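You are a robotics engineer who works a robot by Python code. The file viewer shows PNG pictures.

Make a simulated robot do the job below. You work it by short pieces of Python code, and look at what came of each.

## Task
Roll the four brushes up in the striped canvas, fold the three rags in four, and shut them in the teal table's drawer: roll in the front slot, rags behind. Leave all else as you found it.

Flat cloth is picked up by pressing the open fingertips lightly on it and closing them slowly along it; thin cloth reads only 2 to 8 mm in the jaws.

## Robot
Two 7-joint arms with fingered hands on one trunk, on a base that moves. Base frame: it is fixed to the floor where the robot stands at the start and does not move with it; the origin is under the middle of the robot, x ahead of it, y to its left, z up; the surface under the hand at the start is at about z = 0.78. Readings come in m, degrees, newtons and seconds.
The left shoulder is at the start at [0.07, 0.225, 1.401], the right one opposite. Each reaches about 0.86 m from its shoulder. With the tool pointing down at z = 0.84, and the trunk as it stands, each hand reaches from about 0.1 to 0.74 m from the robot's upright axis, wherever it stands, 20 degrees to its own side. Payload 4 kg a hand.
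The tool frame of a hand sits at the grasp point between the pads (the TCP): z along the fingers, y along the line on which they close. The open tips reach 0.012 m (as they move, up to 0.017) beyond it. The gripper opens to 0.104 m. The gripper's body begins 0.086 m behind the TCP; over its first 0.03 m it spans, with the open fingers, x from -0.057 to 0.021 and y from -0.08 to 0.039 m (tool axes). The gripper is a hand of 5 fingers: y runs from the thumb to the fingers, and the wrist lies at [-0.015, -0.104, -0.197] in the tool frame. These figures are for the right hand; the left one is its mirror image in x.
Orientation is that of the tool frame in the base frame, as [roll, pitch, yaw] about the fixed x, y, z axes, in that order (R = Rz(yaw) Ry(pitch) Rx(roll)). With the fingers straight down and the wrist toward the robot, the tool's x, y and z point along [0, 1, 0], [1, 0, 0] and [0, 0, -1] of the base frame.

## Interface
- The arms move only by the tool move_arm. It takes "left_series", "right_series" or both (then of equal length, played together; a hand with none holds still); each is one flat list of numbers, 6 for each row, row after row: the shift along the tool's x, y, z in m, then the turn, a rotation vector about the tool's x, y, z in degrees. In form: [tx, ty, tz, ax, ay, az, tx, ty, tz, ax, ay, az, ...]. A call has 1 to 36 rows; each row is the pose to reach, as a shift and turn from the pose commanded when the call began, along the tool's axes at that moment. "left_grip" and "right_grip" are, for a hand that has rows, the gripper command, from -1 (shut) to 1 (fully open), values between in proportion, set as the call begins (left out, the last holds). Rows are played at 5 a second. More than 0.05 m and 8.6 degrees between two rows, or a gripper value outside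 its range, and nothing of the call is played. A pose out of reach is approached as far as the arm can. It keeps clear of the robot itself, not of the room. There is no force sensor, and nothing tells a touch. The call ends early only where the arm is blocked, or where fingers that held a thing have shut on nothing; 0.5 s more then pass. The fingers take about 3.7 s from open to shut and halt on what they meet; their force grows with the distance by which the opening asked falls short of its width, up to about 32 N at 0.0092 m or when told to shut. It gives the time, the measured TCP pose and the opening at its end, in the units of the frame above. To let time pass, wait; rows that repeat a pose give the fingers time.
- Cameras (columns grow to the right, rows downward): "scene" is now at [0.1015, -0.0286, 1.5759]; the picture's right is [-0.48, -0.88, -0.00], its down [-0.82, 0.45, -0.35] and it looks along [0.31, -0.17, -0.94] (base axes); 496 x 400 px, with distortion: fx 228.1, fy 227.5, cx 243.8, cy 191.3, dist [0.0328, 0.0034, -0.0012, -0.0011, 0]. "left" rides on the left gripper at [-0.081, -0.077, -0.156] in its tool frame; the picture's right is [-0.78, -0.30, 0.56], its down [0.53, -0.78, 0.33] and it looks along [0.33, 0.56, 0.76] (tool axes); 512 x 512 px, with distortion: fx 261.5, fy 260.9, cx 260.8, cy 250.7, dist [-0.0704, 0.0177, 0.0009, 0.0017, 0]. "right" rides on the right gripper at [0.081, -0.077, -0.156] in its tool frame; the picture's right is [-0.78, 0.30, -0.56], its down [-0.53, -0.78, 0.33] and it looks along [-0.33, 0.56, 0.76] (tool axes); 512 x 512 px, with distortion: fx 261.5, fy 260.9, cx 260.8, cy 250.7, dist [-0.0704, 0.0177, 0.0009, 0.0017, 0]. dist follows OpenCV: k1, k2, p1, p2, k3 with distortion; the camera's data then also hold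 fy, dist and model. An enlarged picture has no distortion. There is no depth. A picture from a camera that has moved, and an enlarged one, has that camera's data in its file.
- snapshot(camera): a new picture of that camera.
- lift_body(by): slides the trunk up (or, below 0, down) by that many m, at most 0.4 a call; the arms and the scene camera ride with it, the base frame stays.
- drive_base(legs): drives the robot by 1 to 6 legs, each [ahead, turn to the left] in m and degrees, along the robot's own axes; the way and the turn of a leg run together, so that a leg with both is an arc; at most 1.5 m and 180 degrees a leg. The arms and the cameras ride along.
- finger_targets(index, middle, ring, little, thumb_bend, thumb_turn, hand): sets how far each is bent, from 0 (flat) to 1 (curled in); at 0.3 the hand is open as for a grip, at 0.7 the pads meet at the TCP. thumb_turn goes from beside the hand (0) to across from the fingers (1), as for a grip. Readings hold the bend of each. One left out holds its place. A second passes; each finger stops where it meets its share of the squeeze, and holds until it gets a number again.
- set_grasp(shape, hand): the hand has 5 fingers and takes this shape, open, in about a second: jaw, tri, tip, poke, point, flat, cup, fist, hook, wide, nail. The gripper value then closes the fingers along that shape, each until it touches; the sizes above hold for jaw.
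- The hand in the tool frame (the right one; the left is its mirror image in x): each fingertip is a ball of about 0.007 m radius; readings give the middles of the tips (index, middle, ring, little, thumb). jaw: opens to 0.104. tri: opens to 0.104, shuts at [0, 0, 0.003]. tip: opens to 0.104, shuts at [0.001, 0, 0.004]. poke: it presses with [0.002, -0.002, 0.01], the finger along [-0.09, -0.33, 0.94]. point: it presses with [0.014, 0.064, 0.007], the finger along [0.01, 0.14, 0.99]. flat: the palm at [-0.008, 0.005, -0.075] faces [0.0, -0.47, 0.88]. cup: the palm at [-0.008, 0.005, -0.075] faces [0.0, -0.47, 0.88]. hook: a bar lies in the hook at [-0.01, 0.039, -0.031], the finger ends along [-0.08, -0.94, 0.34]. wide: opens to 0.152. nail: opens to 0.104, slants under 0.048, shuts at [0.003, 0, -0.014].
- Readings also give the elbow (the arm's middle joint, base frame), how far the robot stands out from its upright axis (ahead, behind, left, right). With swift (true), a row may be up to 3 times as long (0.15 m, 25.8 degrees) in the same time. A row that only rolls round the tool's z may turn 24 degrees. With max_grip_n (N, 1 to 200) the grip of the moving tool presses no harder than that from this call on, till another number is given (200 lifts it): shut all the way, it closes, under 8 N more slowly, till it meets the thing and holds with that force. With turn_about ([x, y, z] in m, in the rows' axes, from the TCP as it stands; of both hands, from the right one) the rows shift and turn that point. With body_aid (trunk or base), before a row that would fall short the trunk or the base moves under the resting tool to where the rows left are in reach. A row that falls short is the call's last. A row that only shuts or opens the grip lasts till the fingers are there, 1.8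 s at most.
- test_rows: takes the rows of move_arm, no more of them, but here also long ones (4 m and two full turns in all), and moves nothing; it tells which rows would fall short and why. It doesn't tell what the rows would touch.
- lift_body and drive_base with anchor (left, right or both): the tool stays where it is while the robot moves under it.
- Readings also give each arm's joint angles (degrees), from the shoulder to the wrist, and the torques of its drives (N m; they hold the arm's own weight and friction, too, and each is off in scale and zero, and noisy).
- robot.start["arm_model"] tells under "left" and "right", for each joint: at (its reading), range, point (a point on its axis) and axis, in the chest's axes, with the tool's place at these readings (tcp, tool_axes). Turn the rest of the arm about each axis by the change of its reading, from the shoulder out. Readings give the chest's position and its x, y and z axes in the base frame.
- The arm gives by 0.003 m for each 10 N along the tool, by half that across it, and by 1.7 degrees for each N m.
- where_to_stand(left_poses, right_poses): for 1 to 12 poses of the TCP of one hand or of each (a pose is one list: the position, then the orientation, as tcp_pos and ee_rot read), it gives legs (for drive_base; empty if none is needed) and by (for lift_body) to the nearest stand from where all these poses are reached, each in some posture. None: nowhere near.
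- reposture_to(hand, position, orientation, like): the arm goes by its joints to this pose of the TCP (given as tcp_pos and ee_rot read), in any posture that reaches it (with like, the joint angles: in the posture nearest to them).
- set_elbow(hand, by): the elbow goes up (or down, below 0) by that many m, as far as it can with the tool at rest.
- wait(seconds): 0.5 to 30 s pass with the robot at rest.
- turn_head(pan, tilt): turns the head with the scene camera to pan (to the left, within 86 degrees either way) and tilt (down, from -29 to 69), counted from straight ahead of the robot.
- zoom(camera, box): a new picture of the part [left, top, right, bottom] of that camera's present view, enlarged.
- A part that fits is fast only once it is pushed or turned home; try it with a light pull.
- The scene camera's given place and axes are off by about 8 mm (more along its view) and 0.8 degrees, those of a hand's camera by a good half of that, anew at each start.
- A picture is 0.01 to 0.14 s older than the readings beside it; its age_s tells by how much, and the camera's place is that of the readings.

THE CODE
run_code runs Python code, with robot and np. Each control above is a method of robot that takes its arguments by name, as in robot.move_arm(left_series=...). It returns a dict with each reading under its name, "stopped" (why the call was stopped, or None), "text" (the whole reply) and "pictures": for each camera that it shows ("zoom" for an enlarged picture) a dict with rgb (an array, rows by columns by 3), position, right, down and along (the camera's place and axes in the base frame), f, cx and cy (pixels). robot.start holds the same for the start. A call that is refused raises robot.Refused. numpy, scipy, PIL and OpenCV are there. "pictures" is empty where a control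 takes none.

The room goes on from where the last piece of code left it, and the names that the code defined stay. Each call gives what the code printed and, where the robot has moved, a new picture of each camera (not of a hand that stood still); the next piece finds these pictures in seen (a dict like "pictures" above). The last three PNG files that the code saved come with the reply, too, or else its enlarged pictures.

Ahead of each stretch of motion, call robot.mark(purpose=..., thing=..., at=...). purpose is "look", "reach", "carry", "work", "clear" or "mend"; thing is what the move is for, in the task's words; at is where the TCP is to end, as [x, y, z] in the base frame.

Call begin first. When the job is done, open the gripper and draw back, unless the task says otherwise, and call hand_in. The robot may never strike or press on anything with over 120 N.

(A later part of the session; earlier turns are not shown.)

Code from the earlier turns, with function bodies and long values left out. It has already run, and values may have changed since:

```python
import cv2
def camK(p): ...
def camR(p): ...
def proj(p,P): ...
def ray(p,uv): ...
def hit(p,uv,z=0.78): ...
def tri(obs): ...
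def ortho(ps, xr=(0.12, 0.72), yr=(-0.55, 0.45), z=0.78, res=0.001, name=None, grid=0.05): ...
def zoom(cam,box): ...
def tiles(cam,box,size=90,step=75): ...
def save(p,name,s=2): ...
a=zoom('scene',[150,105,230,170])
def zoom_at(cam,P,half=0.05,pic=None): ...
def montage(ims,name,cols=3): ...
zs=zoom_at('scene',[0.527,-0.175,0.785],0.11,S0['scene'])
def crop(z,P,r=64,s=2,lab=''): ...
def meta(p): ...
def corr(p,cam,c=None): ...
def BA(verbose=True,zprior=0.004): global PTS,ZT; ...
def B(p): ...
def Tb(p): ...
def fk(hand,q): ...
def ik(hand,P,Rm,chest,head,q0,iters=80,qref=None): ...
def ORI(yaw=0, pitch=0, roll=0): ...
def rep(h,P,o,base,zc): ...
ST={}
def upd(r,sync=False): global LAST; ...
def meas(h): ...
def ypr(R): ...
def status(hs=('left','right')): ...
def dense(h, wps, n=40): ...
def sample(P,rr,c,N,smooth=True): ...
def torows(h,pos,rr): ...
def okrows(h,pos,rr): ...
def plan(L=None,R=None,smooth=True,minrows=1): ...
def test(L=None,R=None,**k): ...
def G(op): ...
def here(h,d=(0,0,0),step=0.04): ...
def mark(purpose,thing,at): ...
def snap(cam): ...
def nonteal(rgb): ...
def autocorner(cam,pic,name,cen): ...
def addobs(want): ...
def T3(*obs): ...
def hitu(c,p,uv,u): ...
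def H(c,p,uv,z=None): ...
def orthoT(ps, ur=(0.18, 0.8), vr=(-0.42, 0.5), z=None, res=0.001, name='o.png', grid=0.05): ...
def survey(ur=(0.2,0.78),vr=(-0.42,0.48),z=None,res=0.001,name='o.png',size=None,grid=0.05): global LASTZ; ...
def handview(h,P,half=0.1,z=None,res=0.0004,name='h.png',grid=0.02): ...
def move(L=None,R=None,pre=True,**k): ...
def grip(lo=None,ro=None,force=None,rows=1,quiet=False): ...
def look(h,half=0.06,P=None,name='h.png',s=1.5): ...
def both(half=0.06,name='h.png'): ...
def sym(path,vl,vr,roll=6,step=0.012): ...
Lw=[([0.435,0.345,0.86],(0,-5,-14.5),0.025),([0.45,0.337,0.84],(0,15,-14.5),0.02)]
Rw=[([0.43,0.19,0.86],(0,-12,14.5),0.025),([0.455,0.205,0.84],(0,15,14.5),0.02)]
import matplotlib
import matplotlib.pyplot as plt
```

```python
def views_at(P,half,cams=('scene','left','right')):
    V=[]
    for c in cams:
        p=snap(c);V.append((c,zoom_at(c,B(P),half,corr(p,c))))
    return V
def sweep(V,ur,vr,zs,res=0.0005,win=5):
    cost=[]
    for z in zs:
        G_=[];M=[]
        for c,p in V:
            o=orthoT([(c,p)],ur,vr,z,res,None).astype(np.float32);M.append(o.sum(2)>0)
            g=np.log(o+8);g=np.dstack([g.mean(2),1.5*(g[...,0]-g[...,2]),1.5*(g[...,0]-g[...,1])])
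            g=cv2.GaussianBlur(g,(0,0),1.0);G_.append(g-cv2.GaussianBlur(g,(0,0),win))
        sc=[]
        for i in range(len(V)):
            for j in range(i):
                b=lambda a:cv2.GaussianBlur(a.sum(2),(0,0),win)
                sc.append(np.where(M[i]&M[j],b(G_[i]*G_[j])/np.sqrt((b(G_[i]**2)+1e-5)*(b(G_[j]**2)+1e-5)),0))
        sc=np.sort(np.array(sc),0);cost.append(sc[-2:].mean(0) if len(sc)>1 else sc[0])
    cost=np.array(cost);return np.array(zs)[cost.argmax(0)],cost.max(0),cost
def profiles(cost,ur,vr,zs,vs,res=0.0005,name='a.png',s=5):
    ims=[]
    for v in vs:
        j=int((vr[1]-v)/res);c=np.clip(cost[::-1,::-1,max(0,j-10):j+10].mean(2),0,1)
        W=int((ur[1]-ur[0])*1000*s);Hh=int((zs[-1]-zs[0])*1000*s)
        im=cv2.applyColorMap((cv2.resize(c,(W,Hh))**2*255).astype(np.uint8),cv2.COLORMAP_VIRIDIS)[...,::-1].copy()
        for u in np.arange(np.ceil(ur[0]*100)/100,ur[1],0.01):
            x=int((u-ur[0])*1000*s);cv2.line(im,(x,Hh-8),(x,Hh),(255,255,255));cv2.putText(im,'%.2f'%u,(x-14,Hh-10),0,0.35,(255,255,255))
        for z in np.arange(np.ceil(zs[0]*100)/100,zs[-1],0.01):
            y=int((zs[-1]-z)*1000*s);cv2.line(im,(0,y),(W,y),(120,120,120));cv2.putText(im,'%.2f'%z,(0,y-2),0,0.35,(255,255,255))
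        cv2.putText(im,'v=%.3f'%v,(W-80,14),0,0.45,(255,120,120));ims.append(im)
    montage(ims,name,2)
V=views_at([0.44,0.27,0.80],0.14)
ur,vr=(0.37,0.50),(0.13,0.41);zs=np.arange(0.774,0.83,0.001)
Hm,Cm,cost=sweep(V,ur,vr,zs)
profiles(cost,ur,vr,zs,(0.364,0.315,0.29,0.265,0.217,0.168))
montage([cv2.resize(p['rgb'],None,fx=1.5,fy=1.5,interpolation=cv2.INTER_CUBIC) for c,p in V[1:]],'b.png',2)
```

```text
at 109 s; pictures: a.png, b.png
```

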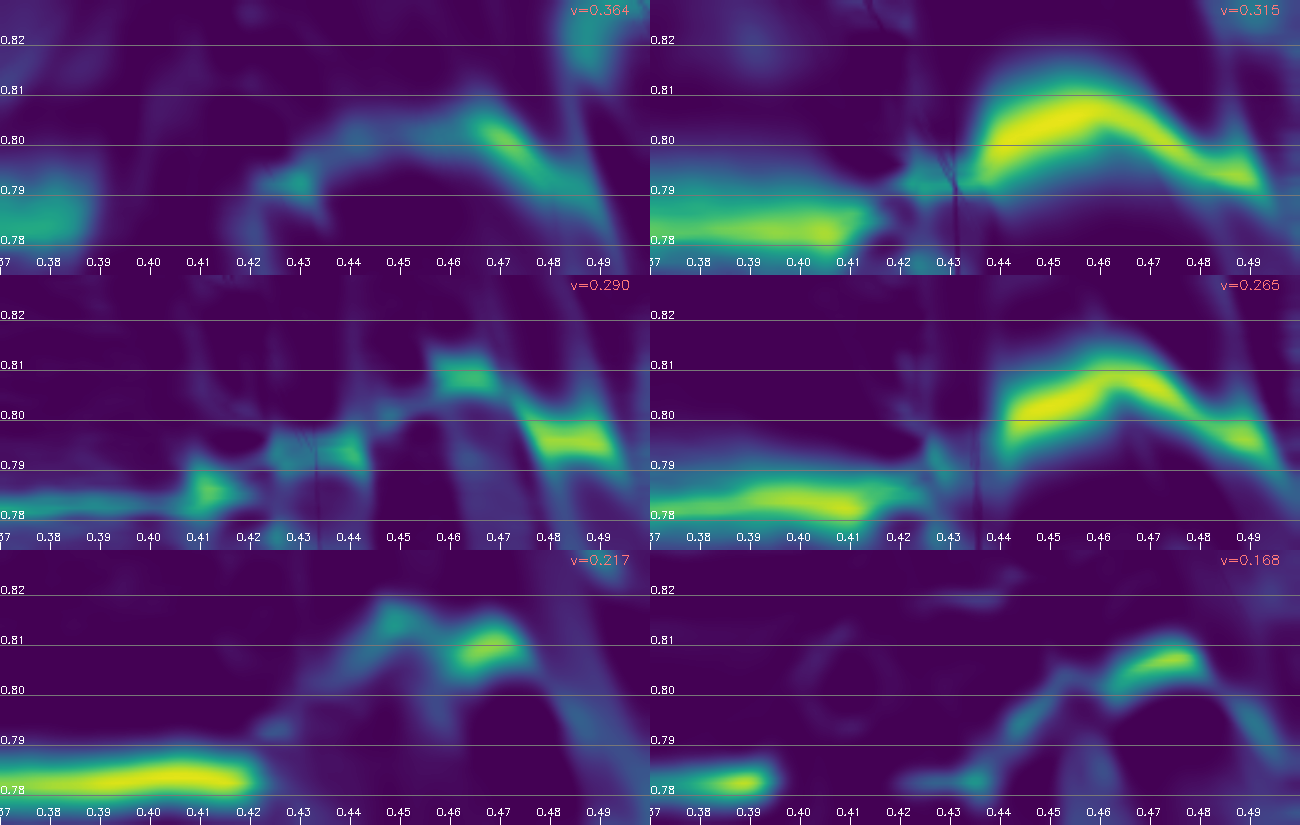

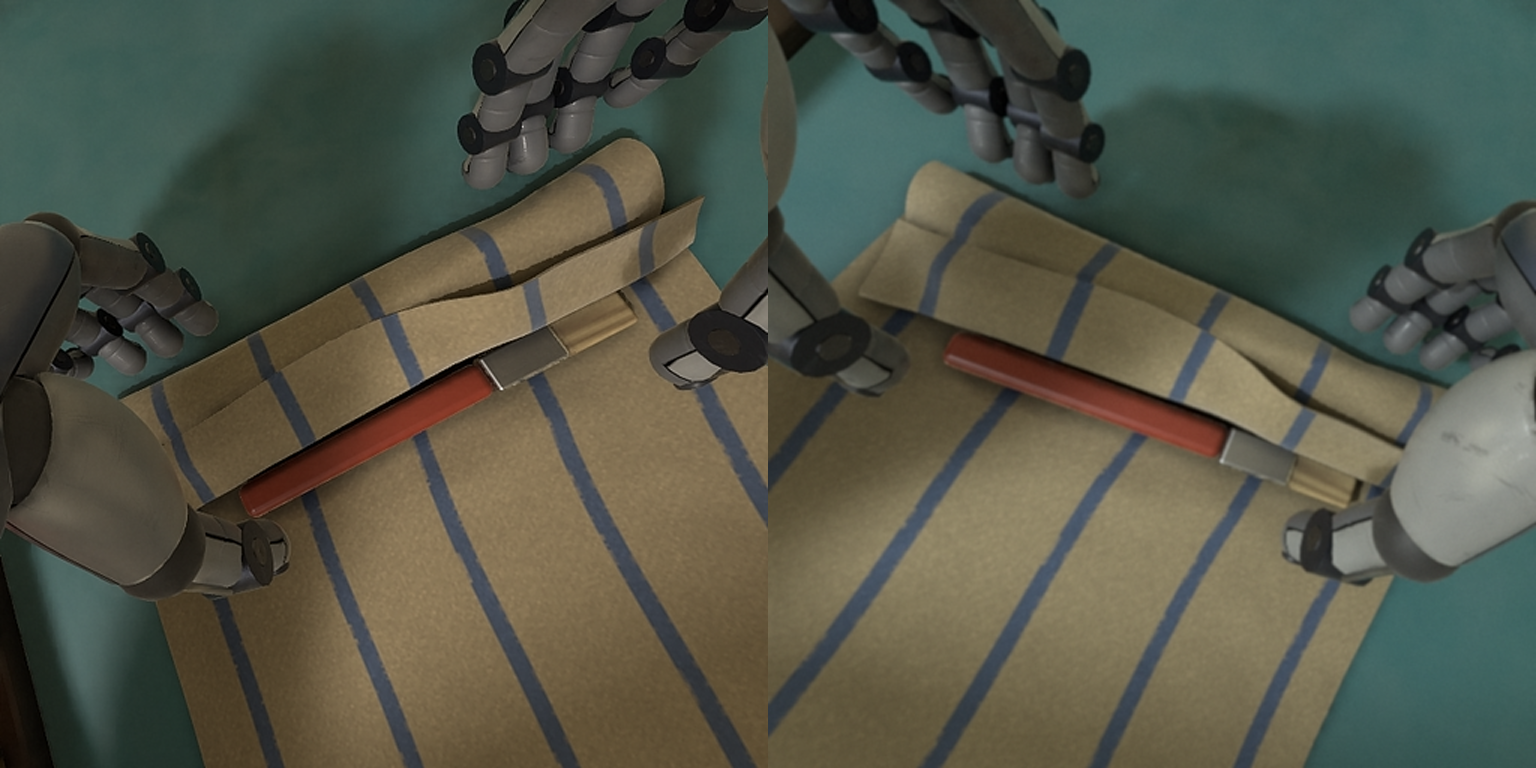

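```python
mark('mend','canvas edge, doubled back short of the front brush',[0.45,0.215,0.81])
upd(robot.set_grasp(shape='tip',hand='right'));upd(robot.set_grasp(shape='tip',hand='left'))
print(ST['right_fingertips'],ST['right_bend'],ST['right_opening'])
Lw=[([0.45,0.35,0.848],(-45,5,-8)),([0.45,0.348,0.835],(-90,-2,0))]
Rw=[([0.452,0.2,0.848],(45,5,8)),([0.45,0.208,0.835],(90,-2,0))]
t=test(Lw,Rw)
```

```text
[[0.0003, 0.0595, 0.0017], [-0.0087, -0.0025, -0.047], [-0.0258, -0.0073, -0.0558], [-0.0367, -0.0083, -0.0618], [-0.0006, -0.0587, 0.0021]] [0.3, 0.93, 0.95, 0.96, 0.34, 0.97] 0.0986
rows 13 every row is in reach
left fingertips at the last pose, as now bent (base frame): [[0.492, 0.209, 0.835], [0.512, 0.27, 0.882], [0.529, 0.272, 0.888], [0.54, 0.272, 0.896], [0.512, 0.325, 0.832]]
right fingertips at the last pose, as now bent (base frame): [[0.488, 0.188, 0.833], [0.486, 0.124, 0.88], [0.501, 0.117, 0.888], [0.512, 0.114, 0.895], [0.468, 0.071, 0.83]]
at 111 s; pictures: scene, right, left
```

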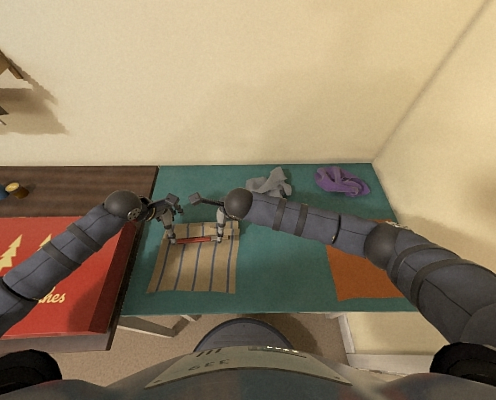

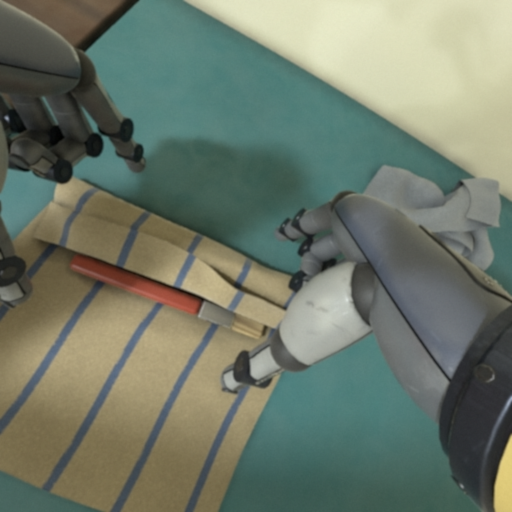

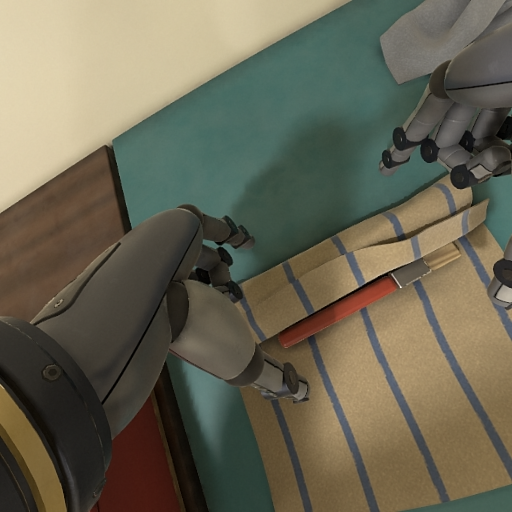

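```python
move(L=Lw,R=Rw,lo=0.036,ro=0.036)
print(ST['right_fingertips'],ST['left_fingertips'])
both(0.08);survey((0.32,0.58),(0.1,0.45),z=0.805,res=0.0005);
```

```text
left tcp [0.4508 0.3471 0.835 ] ypr [-90.1  -2.2   0. ] err mm [ 0.8 -0.9  0. ] open 0.0341 q [ 28.  46. -46.  87.  90. -65. -74.] elb [0.19 0.59 1.1 ]
right tcp [0.4499 0.2082 0.8331] ypr [90.3 -1.8 -0.3] err mm [-0.1  0.2 -1.9] open 0.035 q [ 60.  16. -97.  79.  86. -36. -36.] elb [ 0.34 -0.17  1.14]
t 116.7 stopped None chest [-0.003   0.1347  1.3009]
[[-0.0004, 0.0245, 0.0038], [-0.0096, -0.004, -0.0473], [-0.0258, -0.0073, -0.0558], [-0.0367, -0.0083, -0.0618], [0.0001, -0.0267, 0.0024]] [[-0.0004, 0.0256, 0.0038], [0.0088, -0.0031, -0.0471], [0.0249, -0.007, -0.0547], [0.0366, -0.008, -0.062], [-0.0002, -0.0257, 0.003]]
at 117 s; pictures: scene, right, left, h.png, o.png
```

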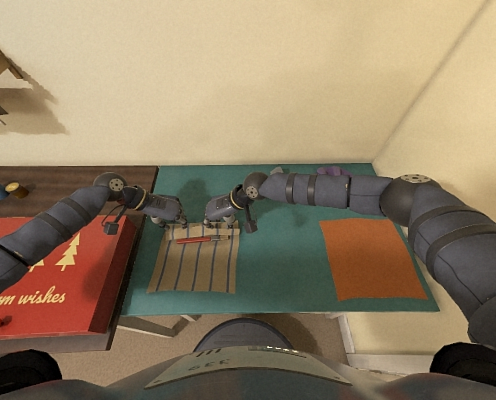

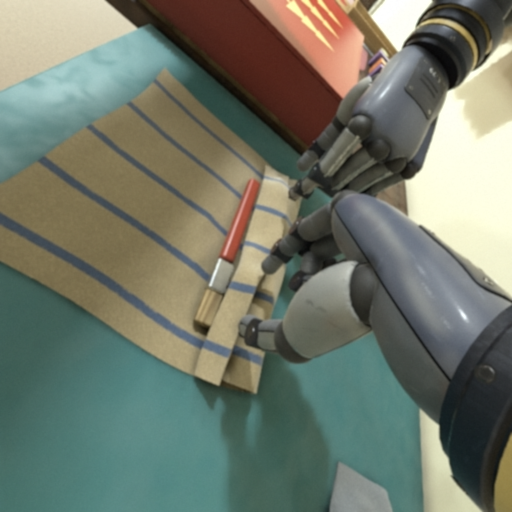

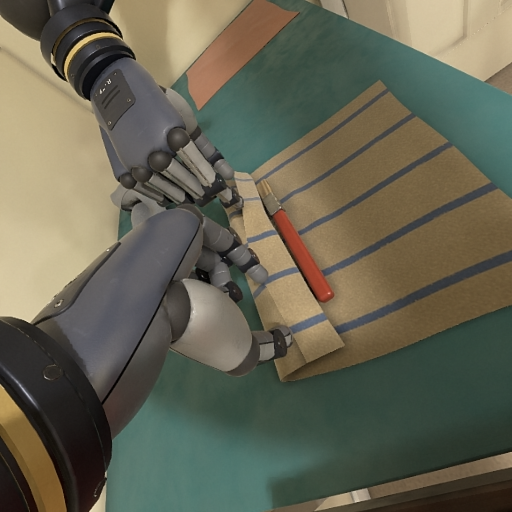

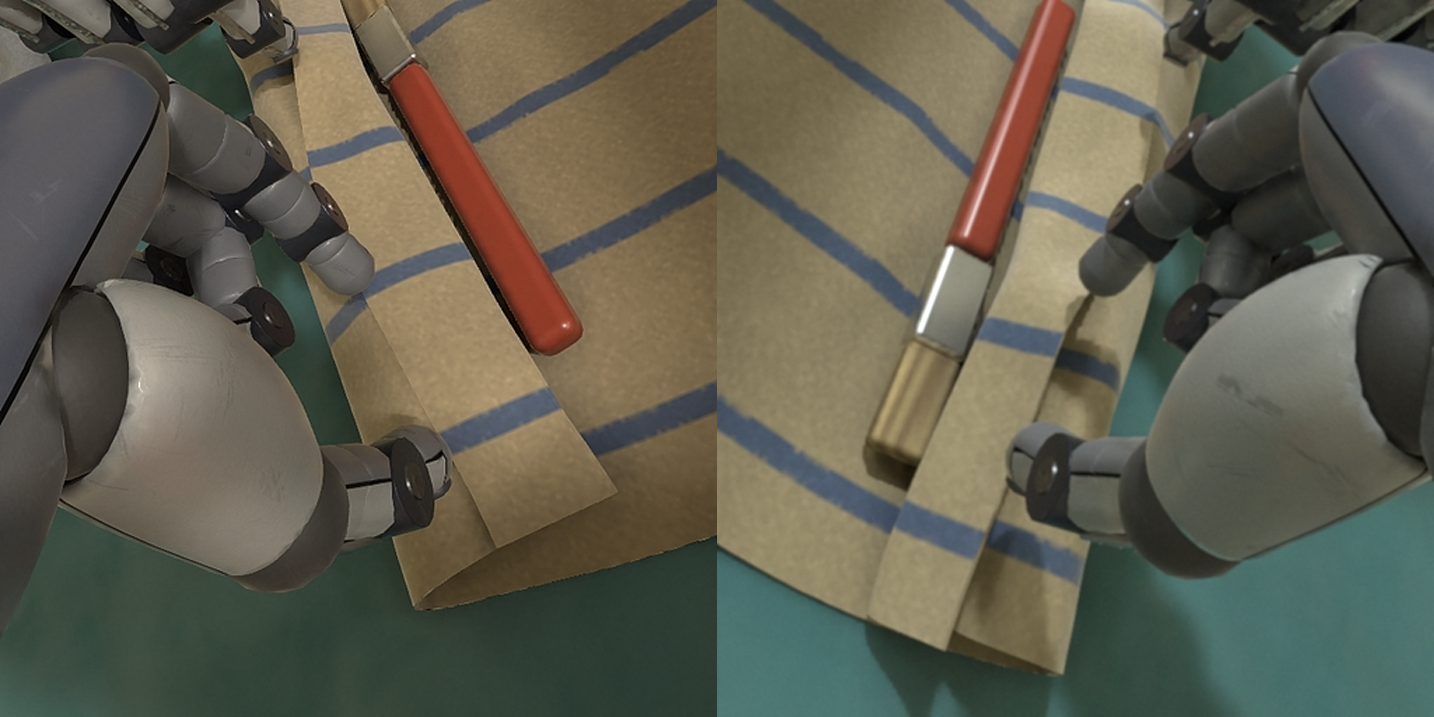

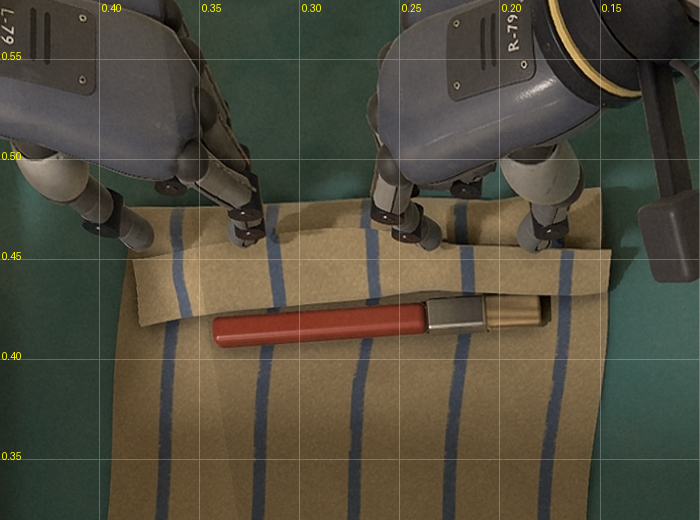

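```python
move(L=[([0.451,0.334,0.822],(-90,-2,0),0.012)],R=[([0.449,0.211,0.82],(90,-2,0),0.012),([0.449,0.211,0.8085],(90,-2,0),0.007)])
grip(ro=0,force=25)
both(0.07)
```

```text
left tcp [0.4515 0.3333 0.8217] ypr [-89.9  -2.1  -0.1] err mm [ 0.5 -0.7 -0.3] open 0.0341 q [ 28.  44. -47.  85.  88. -64. -74.] elb [0.19 0.58 1.09]
right tcp [0.4485 0.2113 0.8071] ypr [90.2 -1.9 -0.3] err mm [-0.5  0.3 -1.4] open 0.035 q [ 57.  15. -97.  75.  86. -34. -39.] elb [ 0.34 -0.16  1.12]
t 118.0 stopped None chest [-0.0032  0.1345  1.3009]
right open 0.0 err [-0.4  0.4 -0.9] tips [[1.3, 4.7, 5.4], [-9.1, -3.3, -52.4], [-23.8, -6.9, -60.2], [-35.9, -6.7, -65.9], [-0.3, -7.8, 4.2]] t 120.3
at 120 s; pictures: scene, right, left, h.png
```

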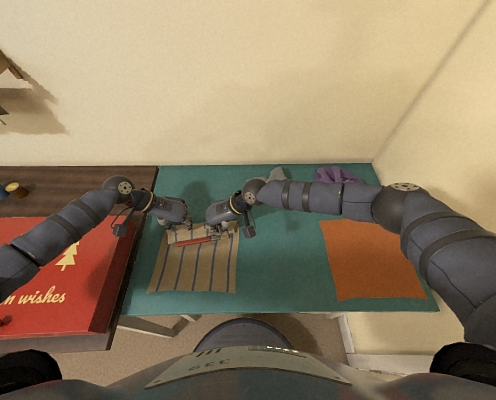

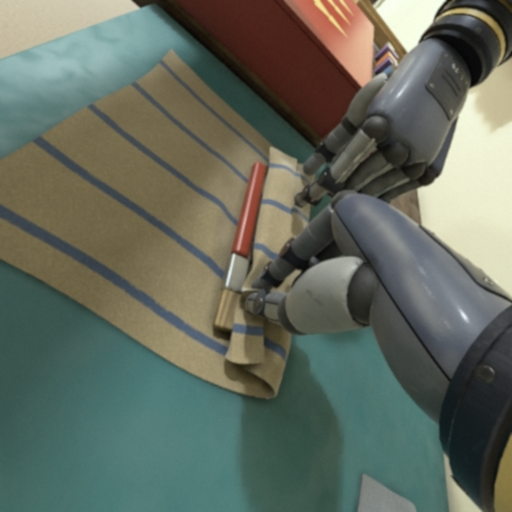

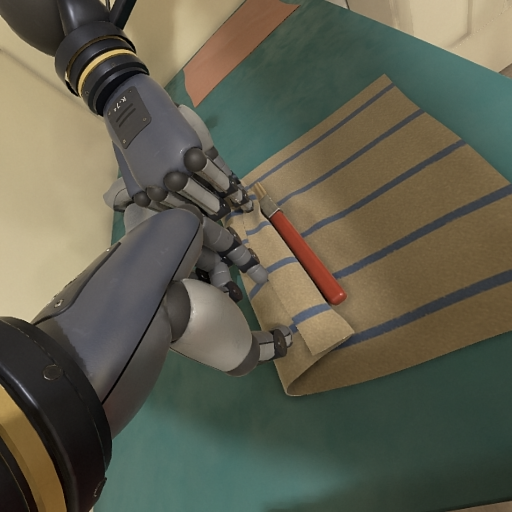

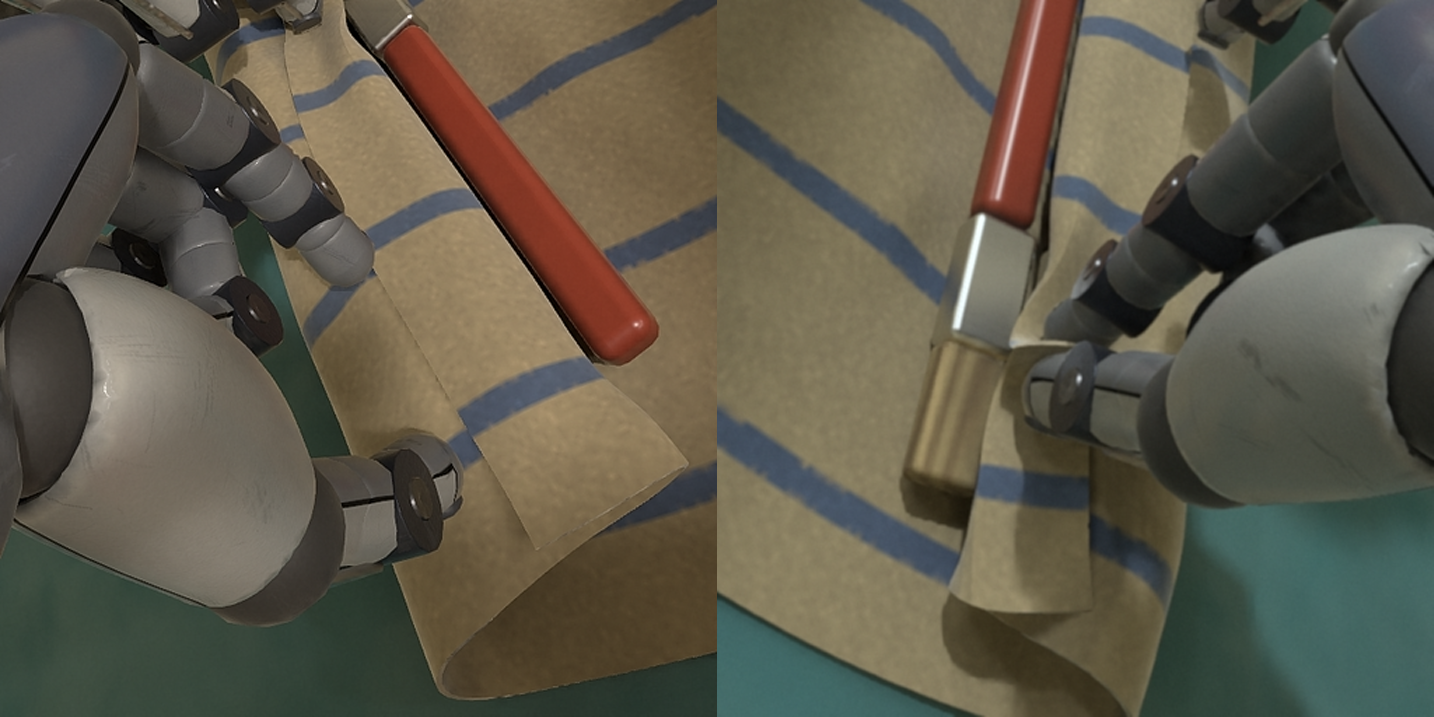

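```python
V=views_at([0.44,0.30,0.80],0.10)
ur,vr=(0.39,0.51),(0.2,0.41);zs=np.arange(0.774,0.83,0.001)
Hm,Cm,cost=sweep(V,ur,vr,zs)
profiles(cost,ur,vr,zs,(0.365,0.35,0.33,0.30),name='a.png')
survey((0.32,0.58),(0.1,0.45),z=0.805,res=0.0005);
```

```text
at 120 s; pictures: a.png, o.png
```

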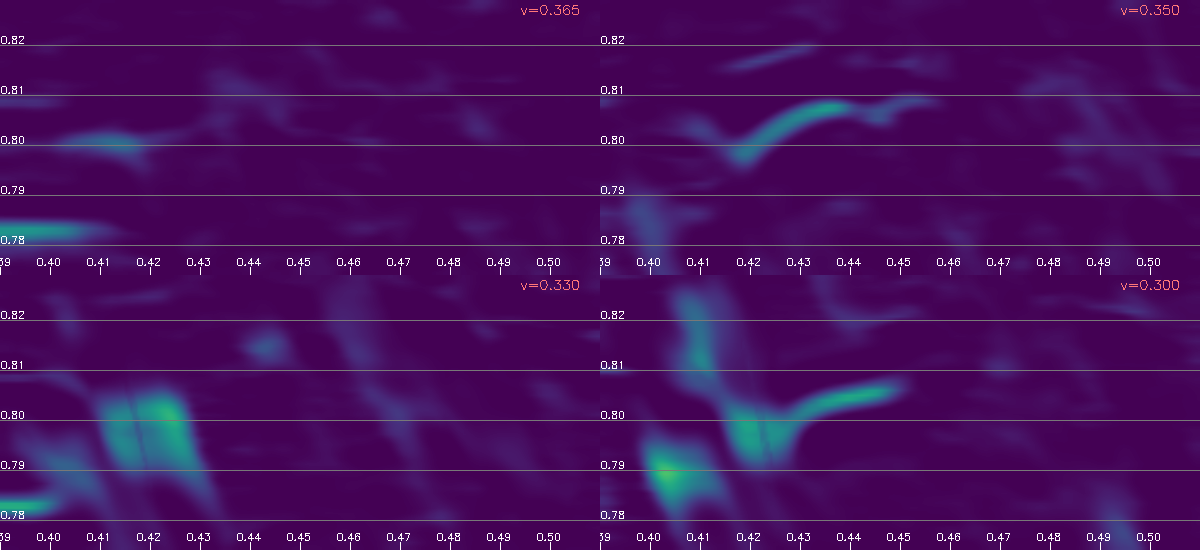

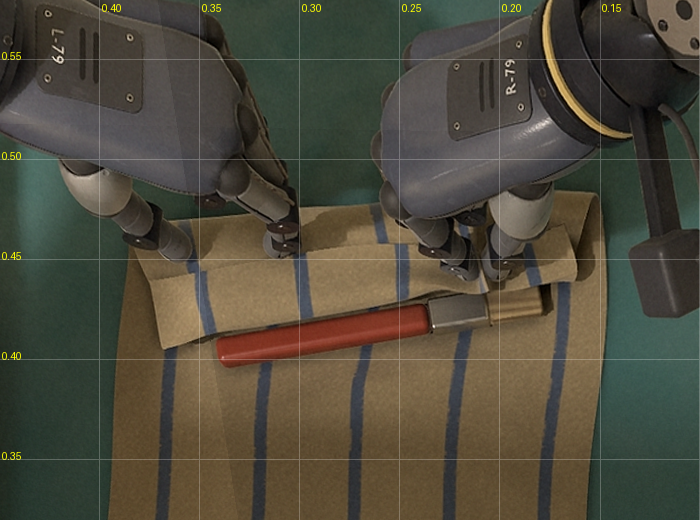

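```python
move(L=[([0.437,0.329,0.819],(-83,-2,0),0.012),([0.437,0.329,0.8073],(-83,-2,0),0.007)])
move(L=[here('left',(0.001,-0.007,0),0.002)],lo=0,force=25)
print(ST['left_fingertips'])
mark('work','draw the canvas edge over all four brushes',[0.44,0.208,0.86])
move(L=[([0.436,0.324,0.83],(-85,-2,0),0.008),([0.436,0.326,0.855],(-88,-2,-8),0.008)],R=[([0.446,0.21,0.83],(90,-2,0),0.008),([0.442,0.209,0.855],(90,-2,8),0.008)])
both(0.1);survey((0.32,0.58),(0.1,0.45),z=0.805,res=0.0005);
```

```text
left tcp [0.4374 0.3286 0.8078] ypr [-82.8  -2.1   0.2] err mm [ 0.4 -0.4  0.5] open 0.0344 q [ 24.  46. -48.  89.  86. -55. -66.] elb [0.18 0.59 1.09]
t 121.6 stopped None chest [-0.0036  0.1347  1.3005]
left tcp [0.4379 0.3226 0.8087] ypr [-82.8  -2.    0.3] err mm [-0.1  0.6  1.4] open 0.0 q [ 24.  45. -49.  90.  85. -55. -66.] elb [0.18 0.58 1.08]
t 124.9 stopped None chest [-0.004   0.1346  1.3005]
[[-0.0006, 0.0074, 0.0053], [0.0086, -0.0028, -0.0601], [0.0246, -0.004, -0.0647], [0.0364, -0.006, -0.07], [0.0003, -0.0068, 0.0049]]
left tcp [0.4363 0.3255 0.8548] ypr [-88.1  -2.1  -7.9] err mm [ 0.3 -0.5 -0.2] open 0.0 q [ 31.  45. -49.  88.  92. -69. -64.] elb [0.2  0.58 1.1 ]
right tcp [0.4416 0.2098 0.8536] ypr [90.4 -2.1  7.9] err mm [-0.4  0.8 -1.4] open 0.0 q [ 60.  16. -93.  77.  95. -44. -40.] elb [ 0.35 -0.16  1.14]
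t 126.9 stopped None chest [-0.0029  0.1347  1.3005]
at 128 s; pictures: scene, right, left, h.png, o.png
```

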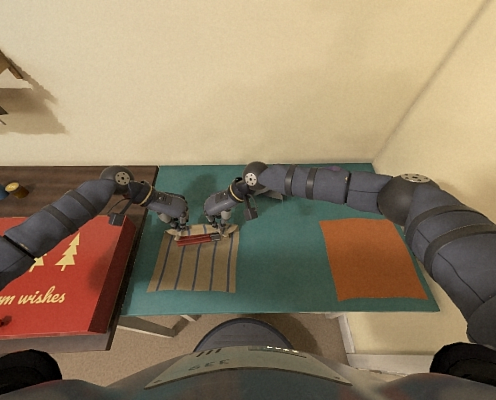

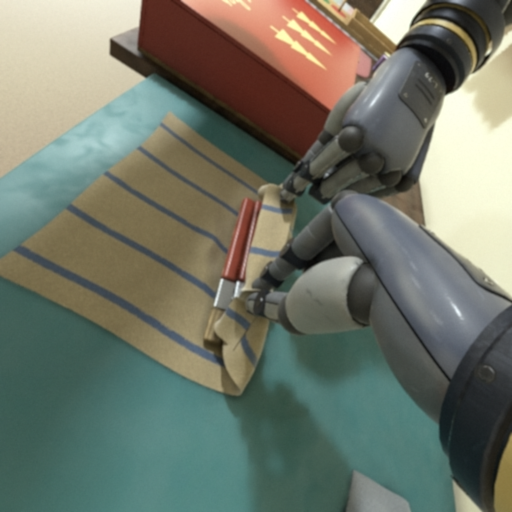

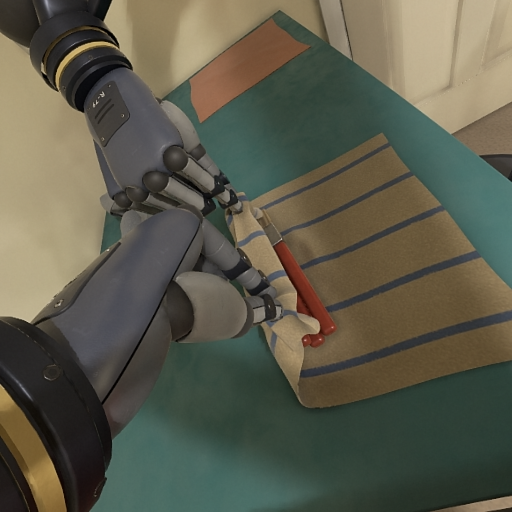

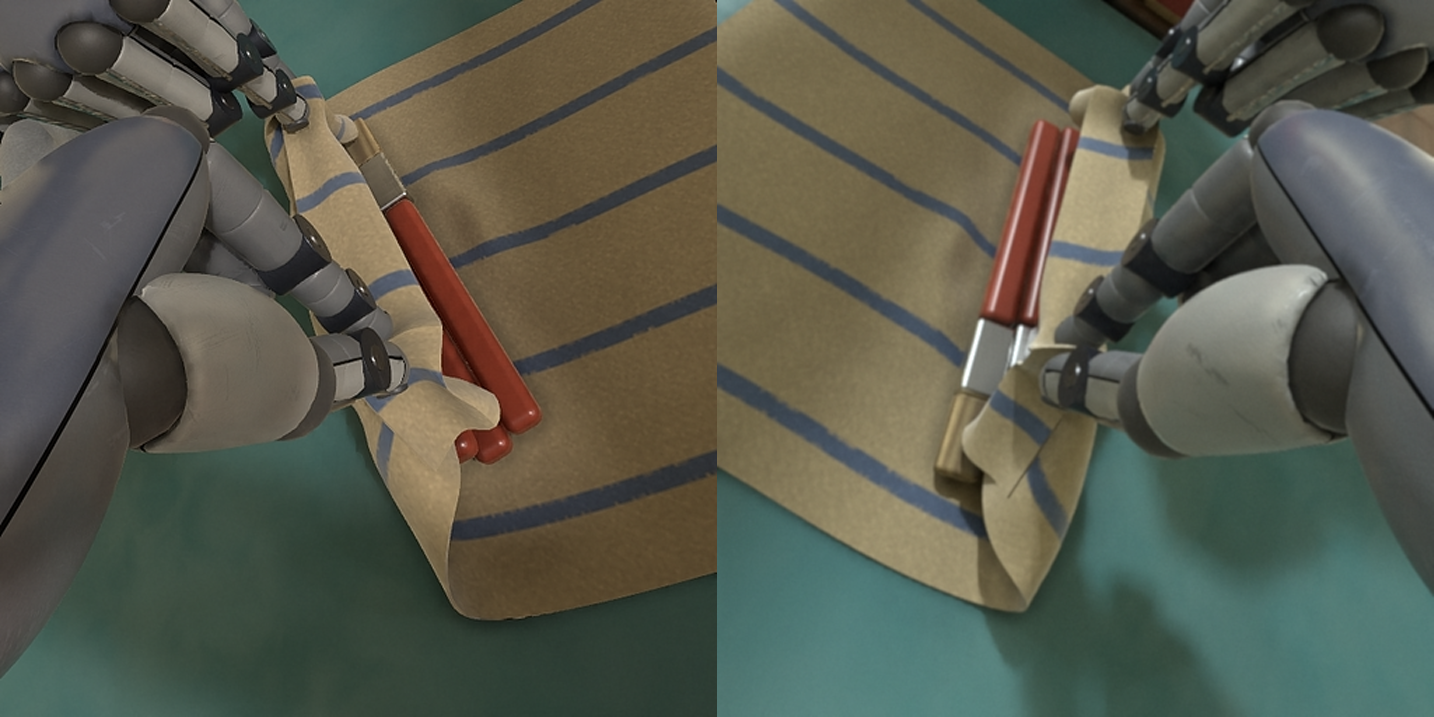

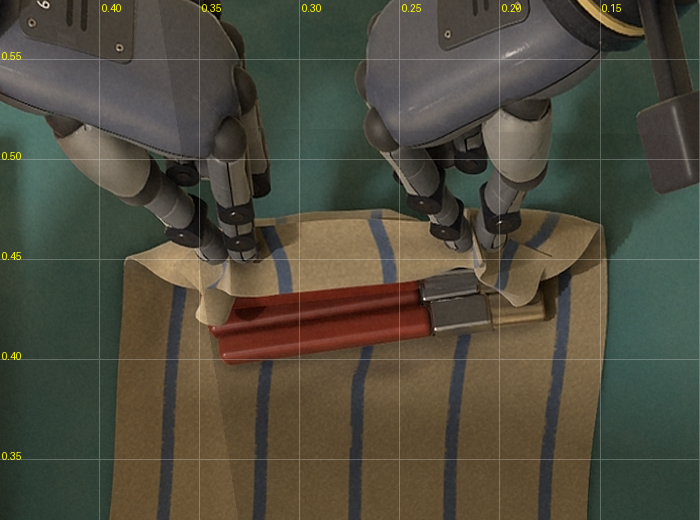

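```python
a=look('left',0.055,P=[0.44,0.35,0.80],name=None);b=look('right',0.055,P=[0.445,0.185,0.80],name=None)
c=look('left',0.05,P=[0.445,0.2,0.82],name=None);d=look('right',0.05,P=[0.44,0.34,0.82],name=None)
montage([cv2.resize(x['rgb'],None,fx=1.3,fy=1.3,interpolation=cv2.INTER_CUBIC) for x in(a,b,c,d)],'a.png',2)
e=look('scene',0.13,P=[0.44,0.27,0.81],name='b.png',s=2.5)
```

```text
at 128 s; pictures: a.png, b.png
```

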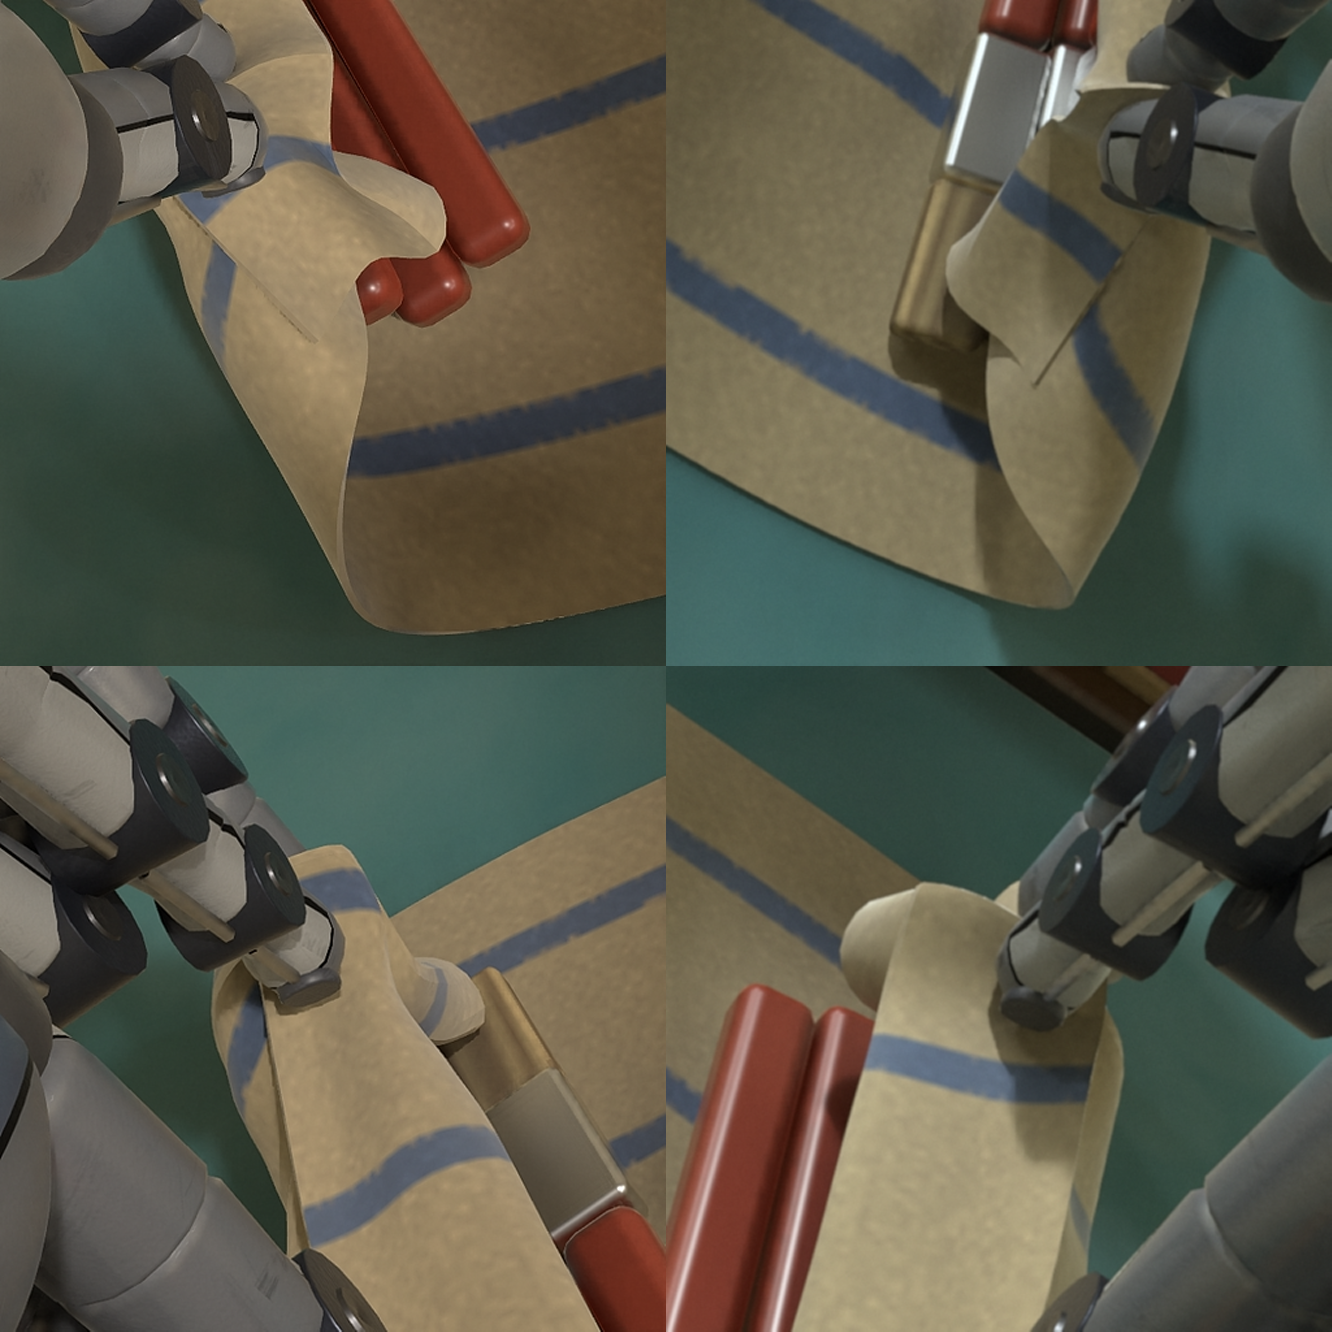

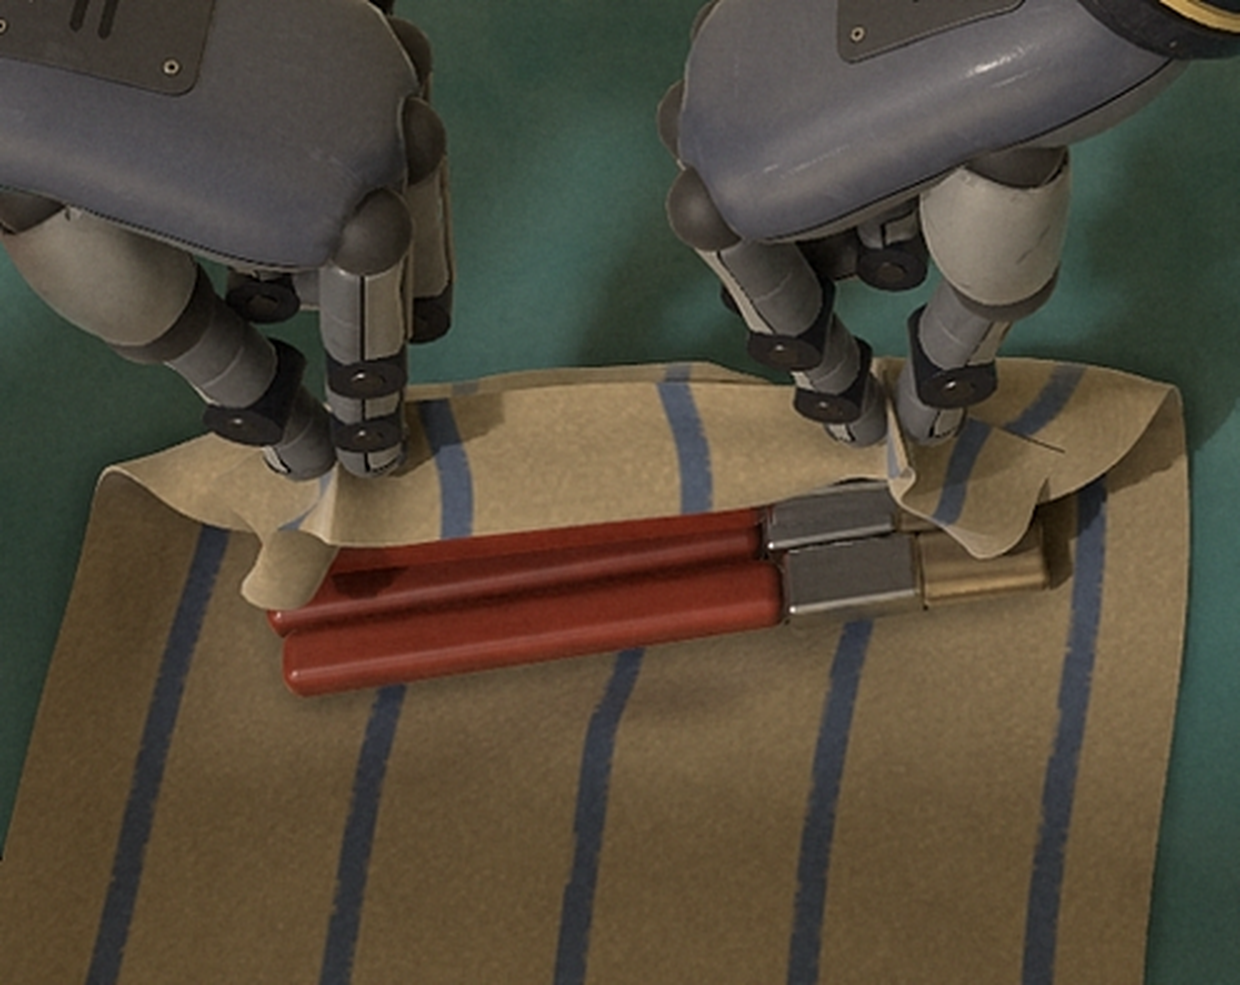

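```python
A=lambda u,v,s=1.3:(u/s,v/s)
print('front hl',T3(('left',a,A(503,225)),('scene',e,A(292,677,2.5))))
print('second hl',T3(('left',a,A(447,282)),('scene',e,A(276,622,2.5))))
for n,uv in (('f',(495,238)),('s',(438,294)),('t',(378,292))):
    print(n,[H('left',a,A(*uv),z)[0] for z in(0.79,0.80,0.805)])
print('ferrule front', T3(('right',b,A(950-666,172)),('scene',e,A(915,592,2.5))))
V=views_at([0.44,0.27,0.80],0.12)
ur,vr=(0.38,0.51),(0.13,0.41);zs=np.arange(0.774,0.86,0.001)
Hm,Cm,cost=sweep(V,ur,vr,zs)
profiles(cost,ur,vr,zs,(0.37,0.315,0.265,0.17),name='a.png')
```

```text
front hl (array([0.4077, 0.3425, 0.7902]), [0.0001, 0.0001])
second hl (array([0.4205, 0.3479, 0.7904]), [0.0, 0.0])
f [array([0.4098, 0.344 , 0.79  ]), array([0.4083, 0.3467, 0.8   ]), array([0.4075, 0.348 , 0.805 ])]
s [array([0.4228, 0.3491, 0.79  ]), array([0.4207, 0.3515, 0.8   ]), array([0.4196, 0.3527, 0.805 ])]
t [array([0.4328, 0.3449, 0.79  ]), array([0.4303, 0.3475, 0.8   ]), array([0.429 , 0.3488, 0.805 ])]
ferrule front (array([0.4264, 0.2081, 0.7897]), [0.001, 0.001])
at 128 s; pictures: a.png
```

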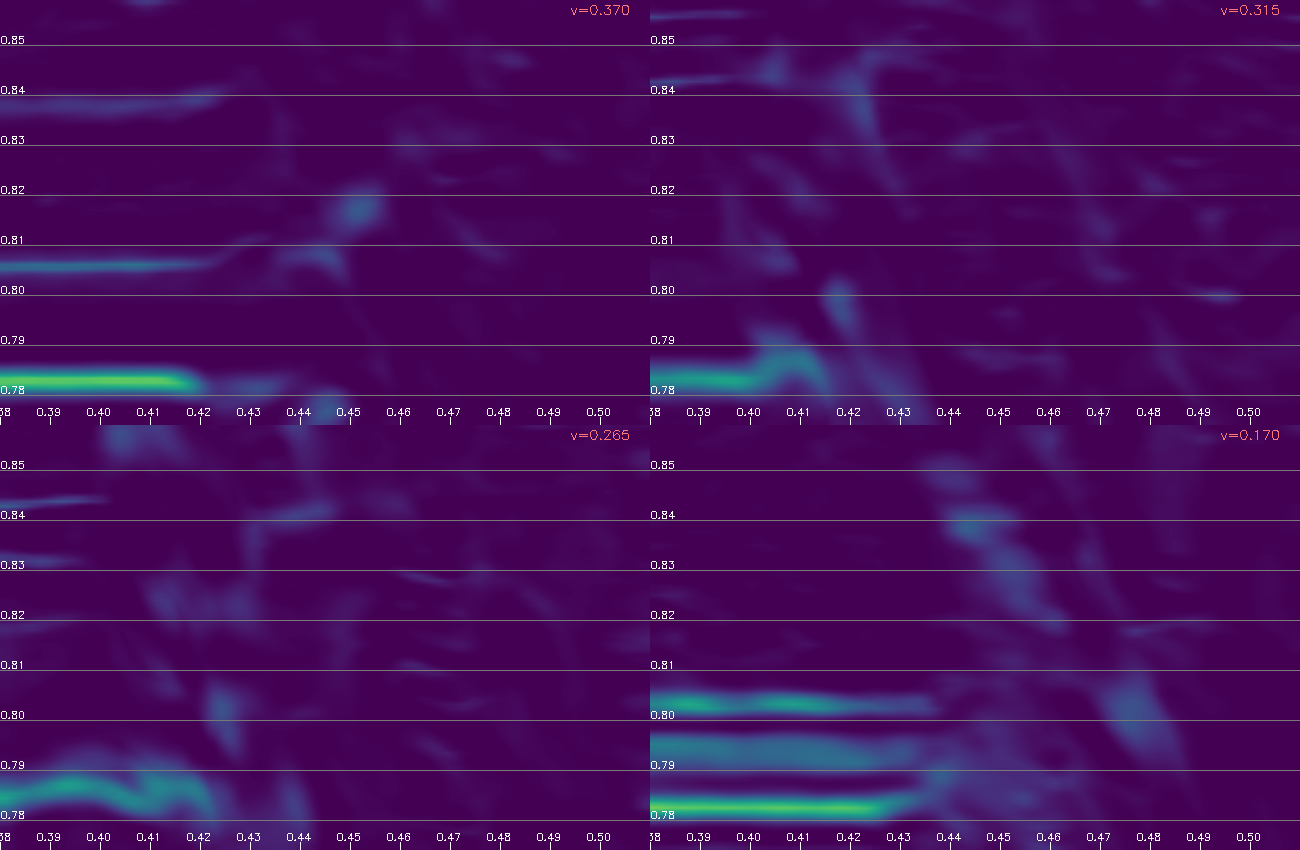

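```python
move(L=[([0.428,0.328,0.869],(-88,-2,5),0.006)],R=[([0.424,0.209,0.871],(90,-2,-5),0.006)])
a=look('left',0.065,P=[0.44,0.35,0.80],name=None);b=look('right',0.065,P=[0.445,0.185,0.80],name=None)
montage([cv2.resize(x['rgb'],None,fx=1.4,fy=1.4,interpolation=cv2.INTER_CUBIC) for x in(a,b)],'a.png',2)
survey((0.24,0.56),(0.1,0.45),z=0.793,res=0.0005);
```

```text
left tcp [0.4286 0.3274 0.8688] ypr [-88.3  -2.3   4.9] err mm [ 0.6 -0.6 -0.2] open 0.0 q [ 24.  52. -46. 102.  85. -58. -64.] elb [0.17 0.61 1.11]
right tcp [0.4237 0.2101 0.8692] ypr [90.2 -1.9 -5.3] err mm [-0.3  1.1 -1.8] open 0.0 q [  64.   20. -100.   94.   68.  -35.  -15.] elb [ 0.35 -0.19  1.16]
t 130.0 stopped None chest [-0.0028  0.1346  1.3011]
at 130 s; pictures: scene, right, left, a.png, o.png
```

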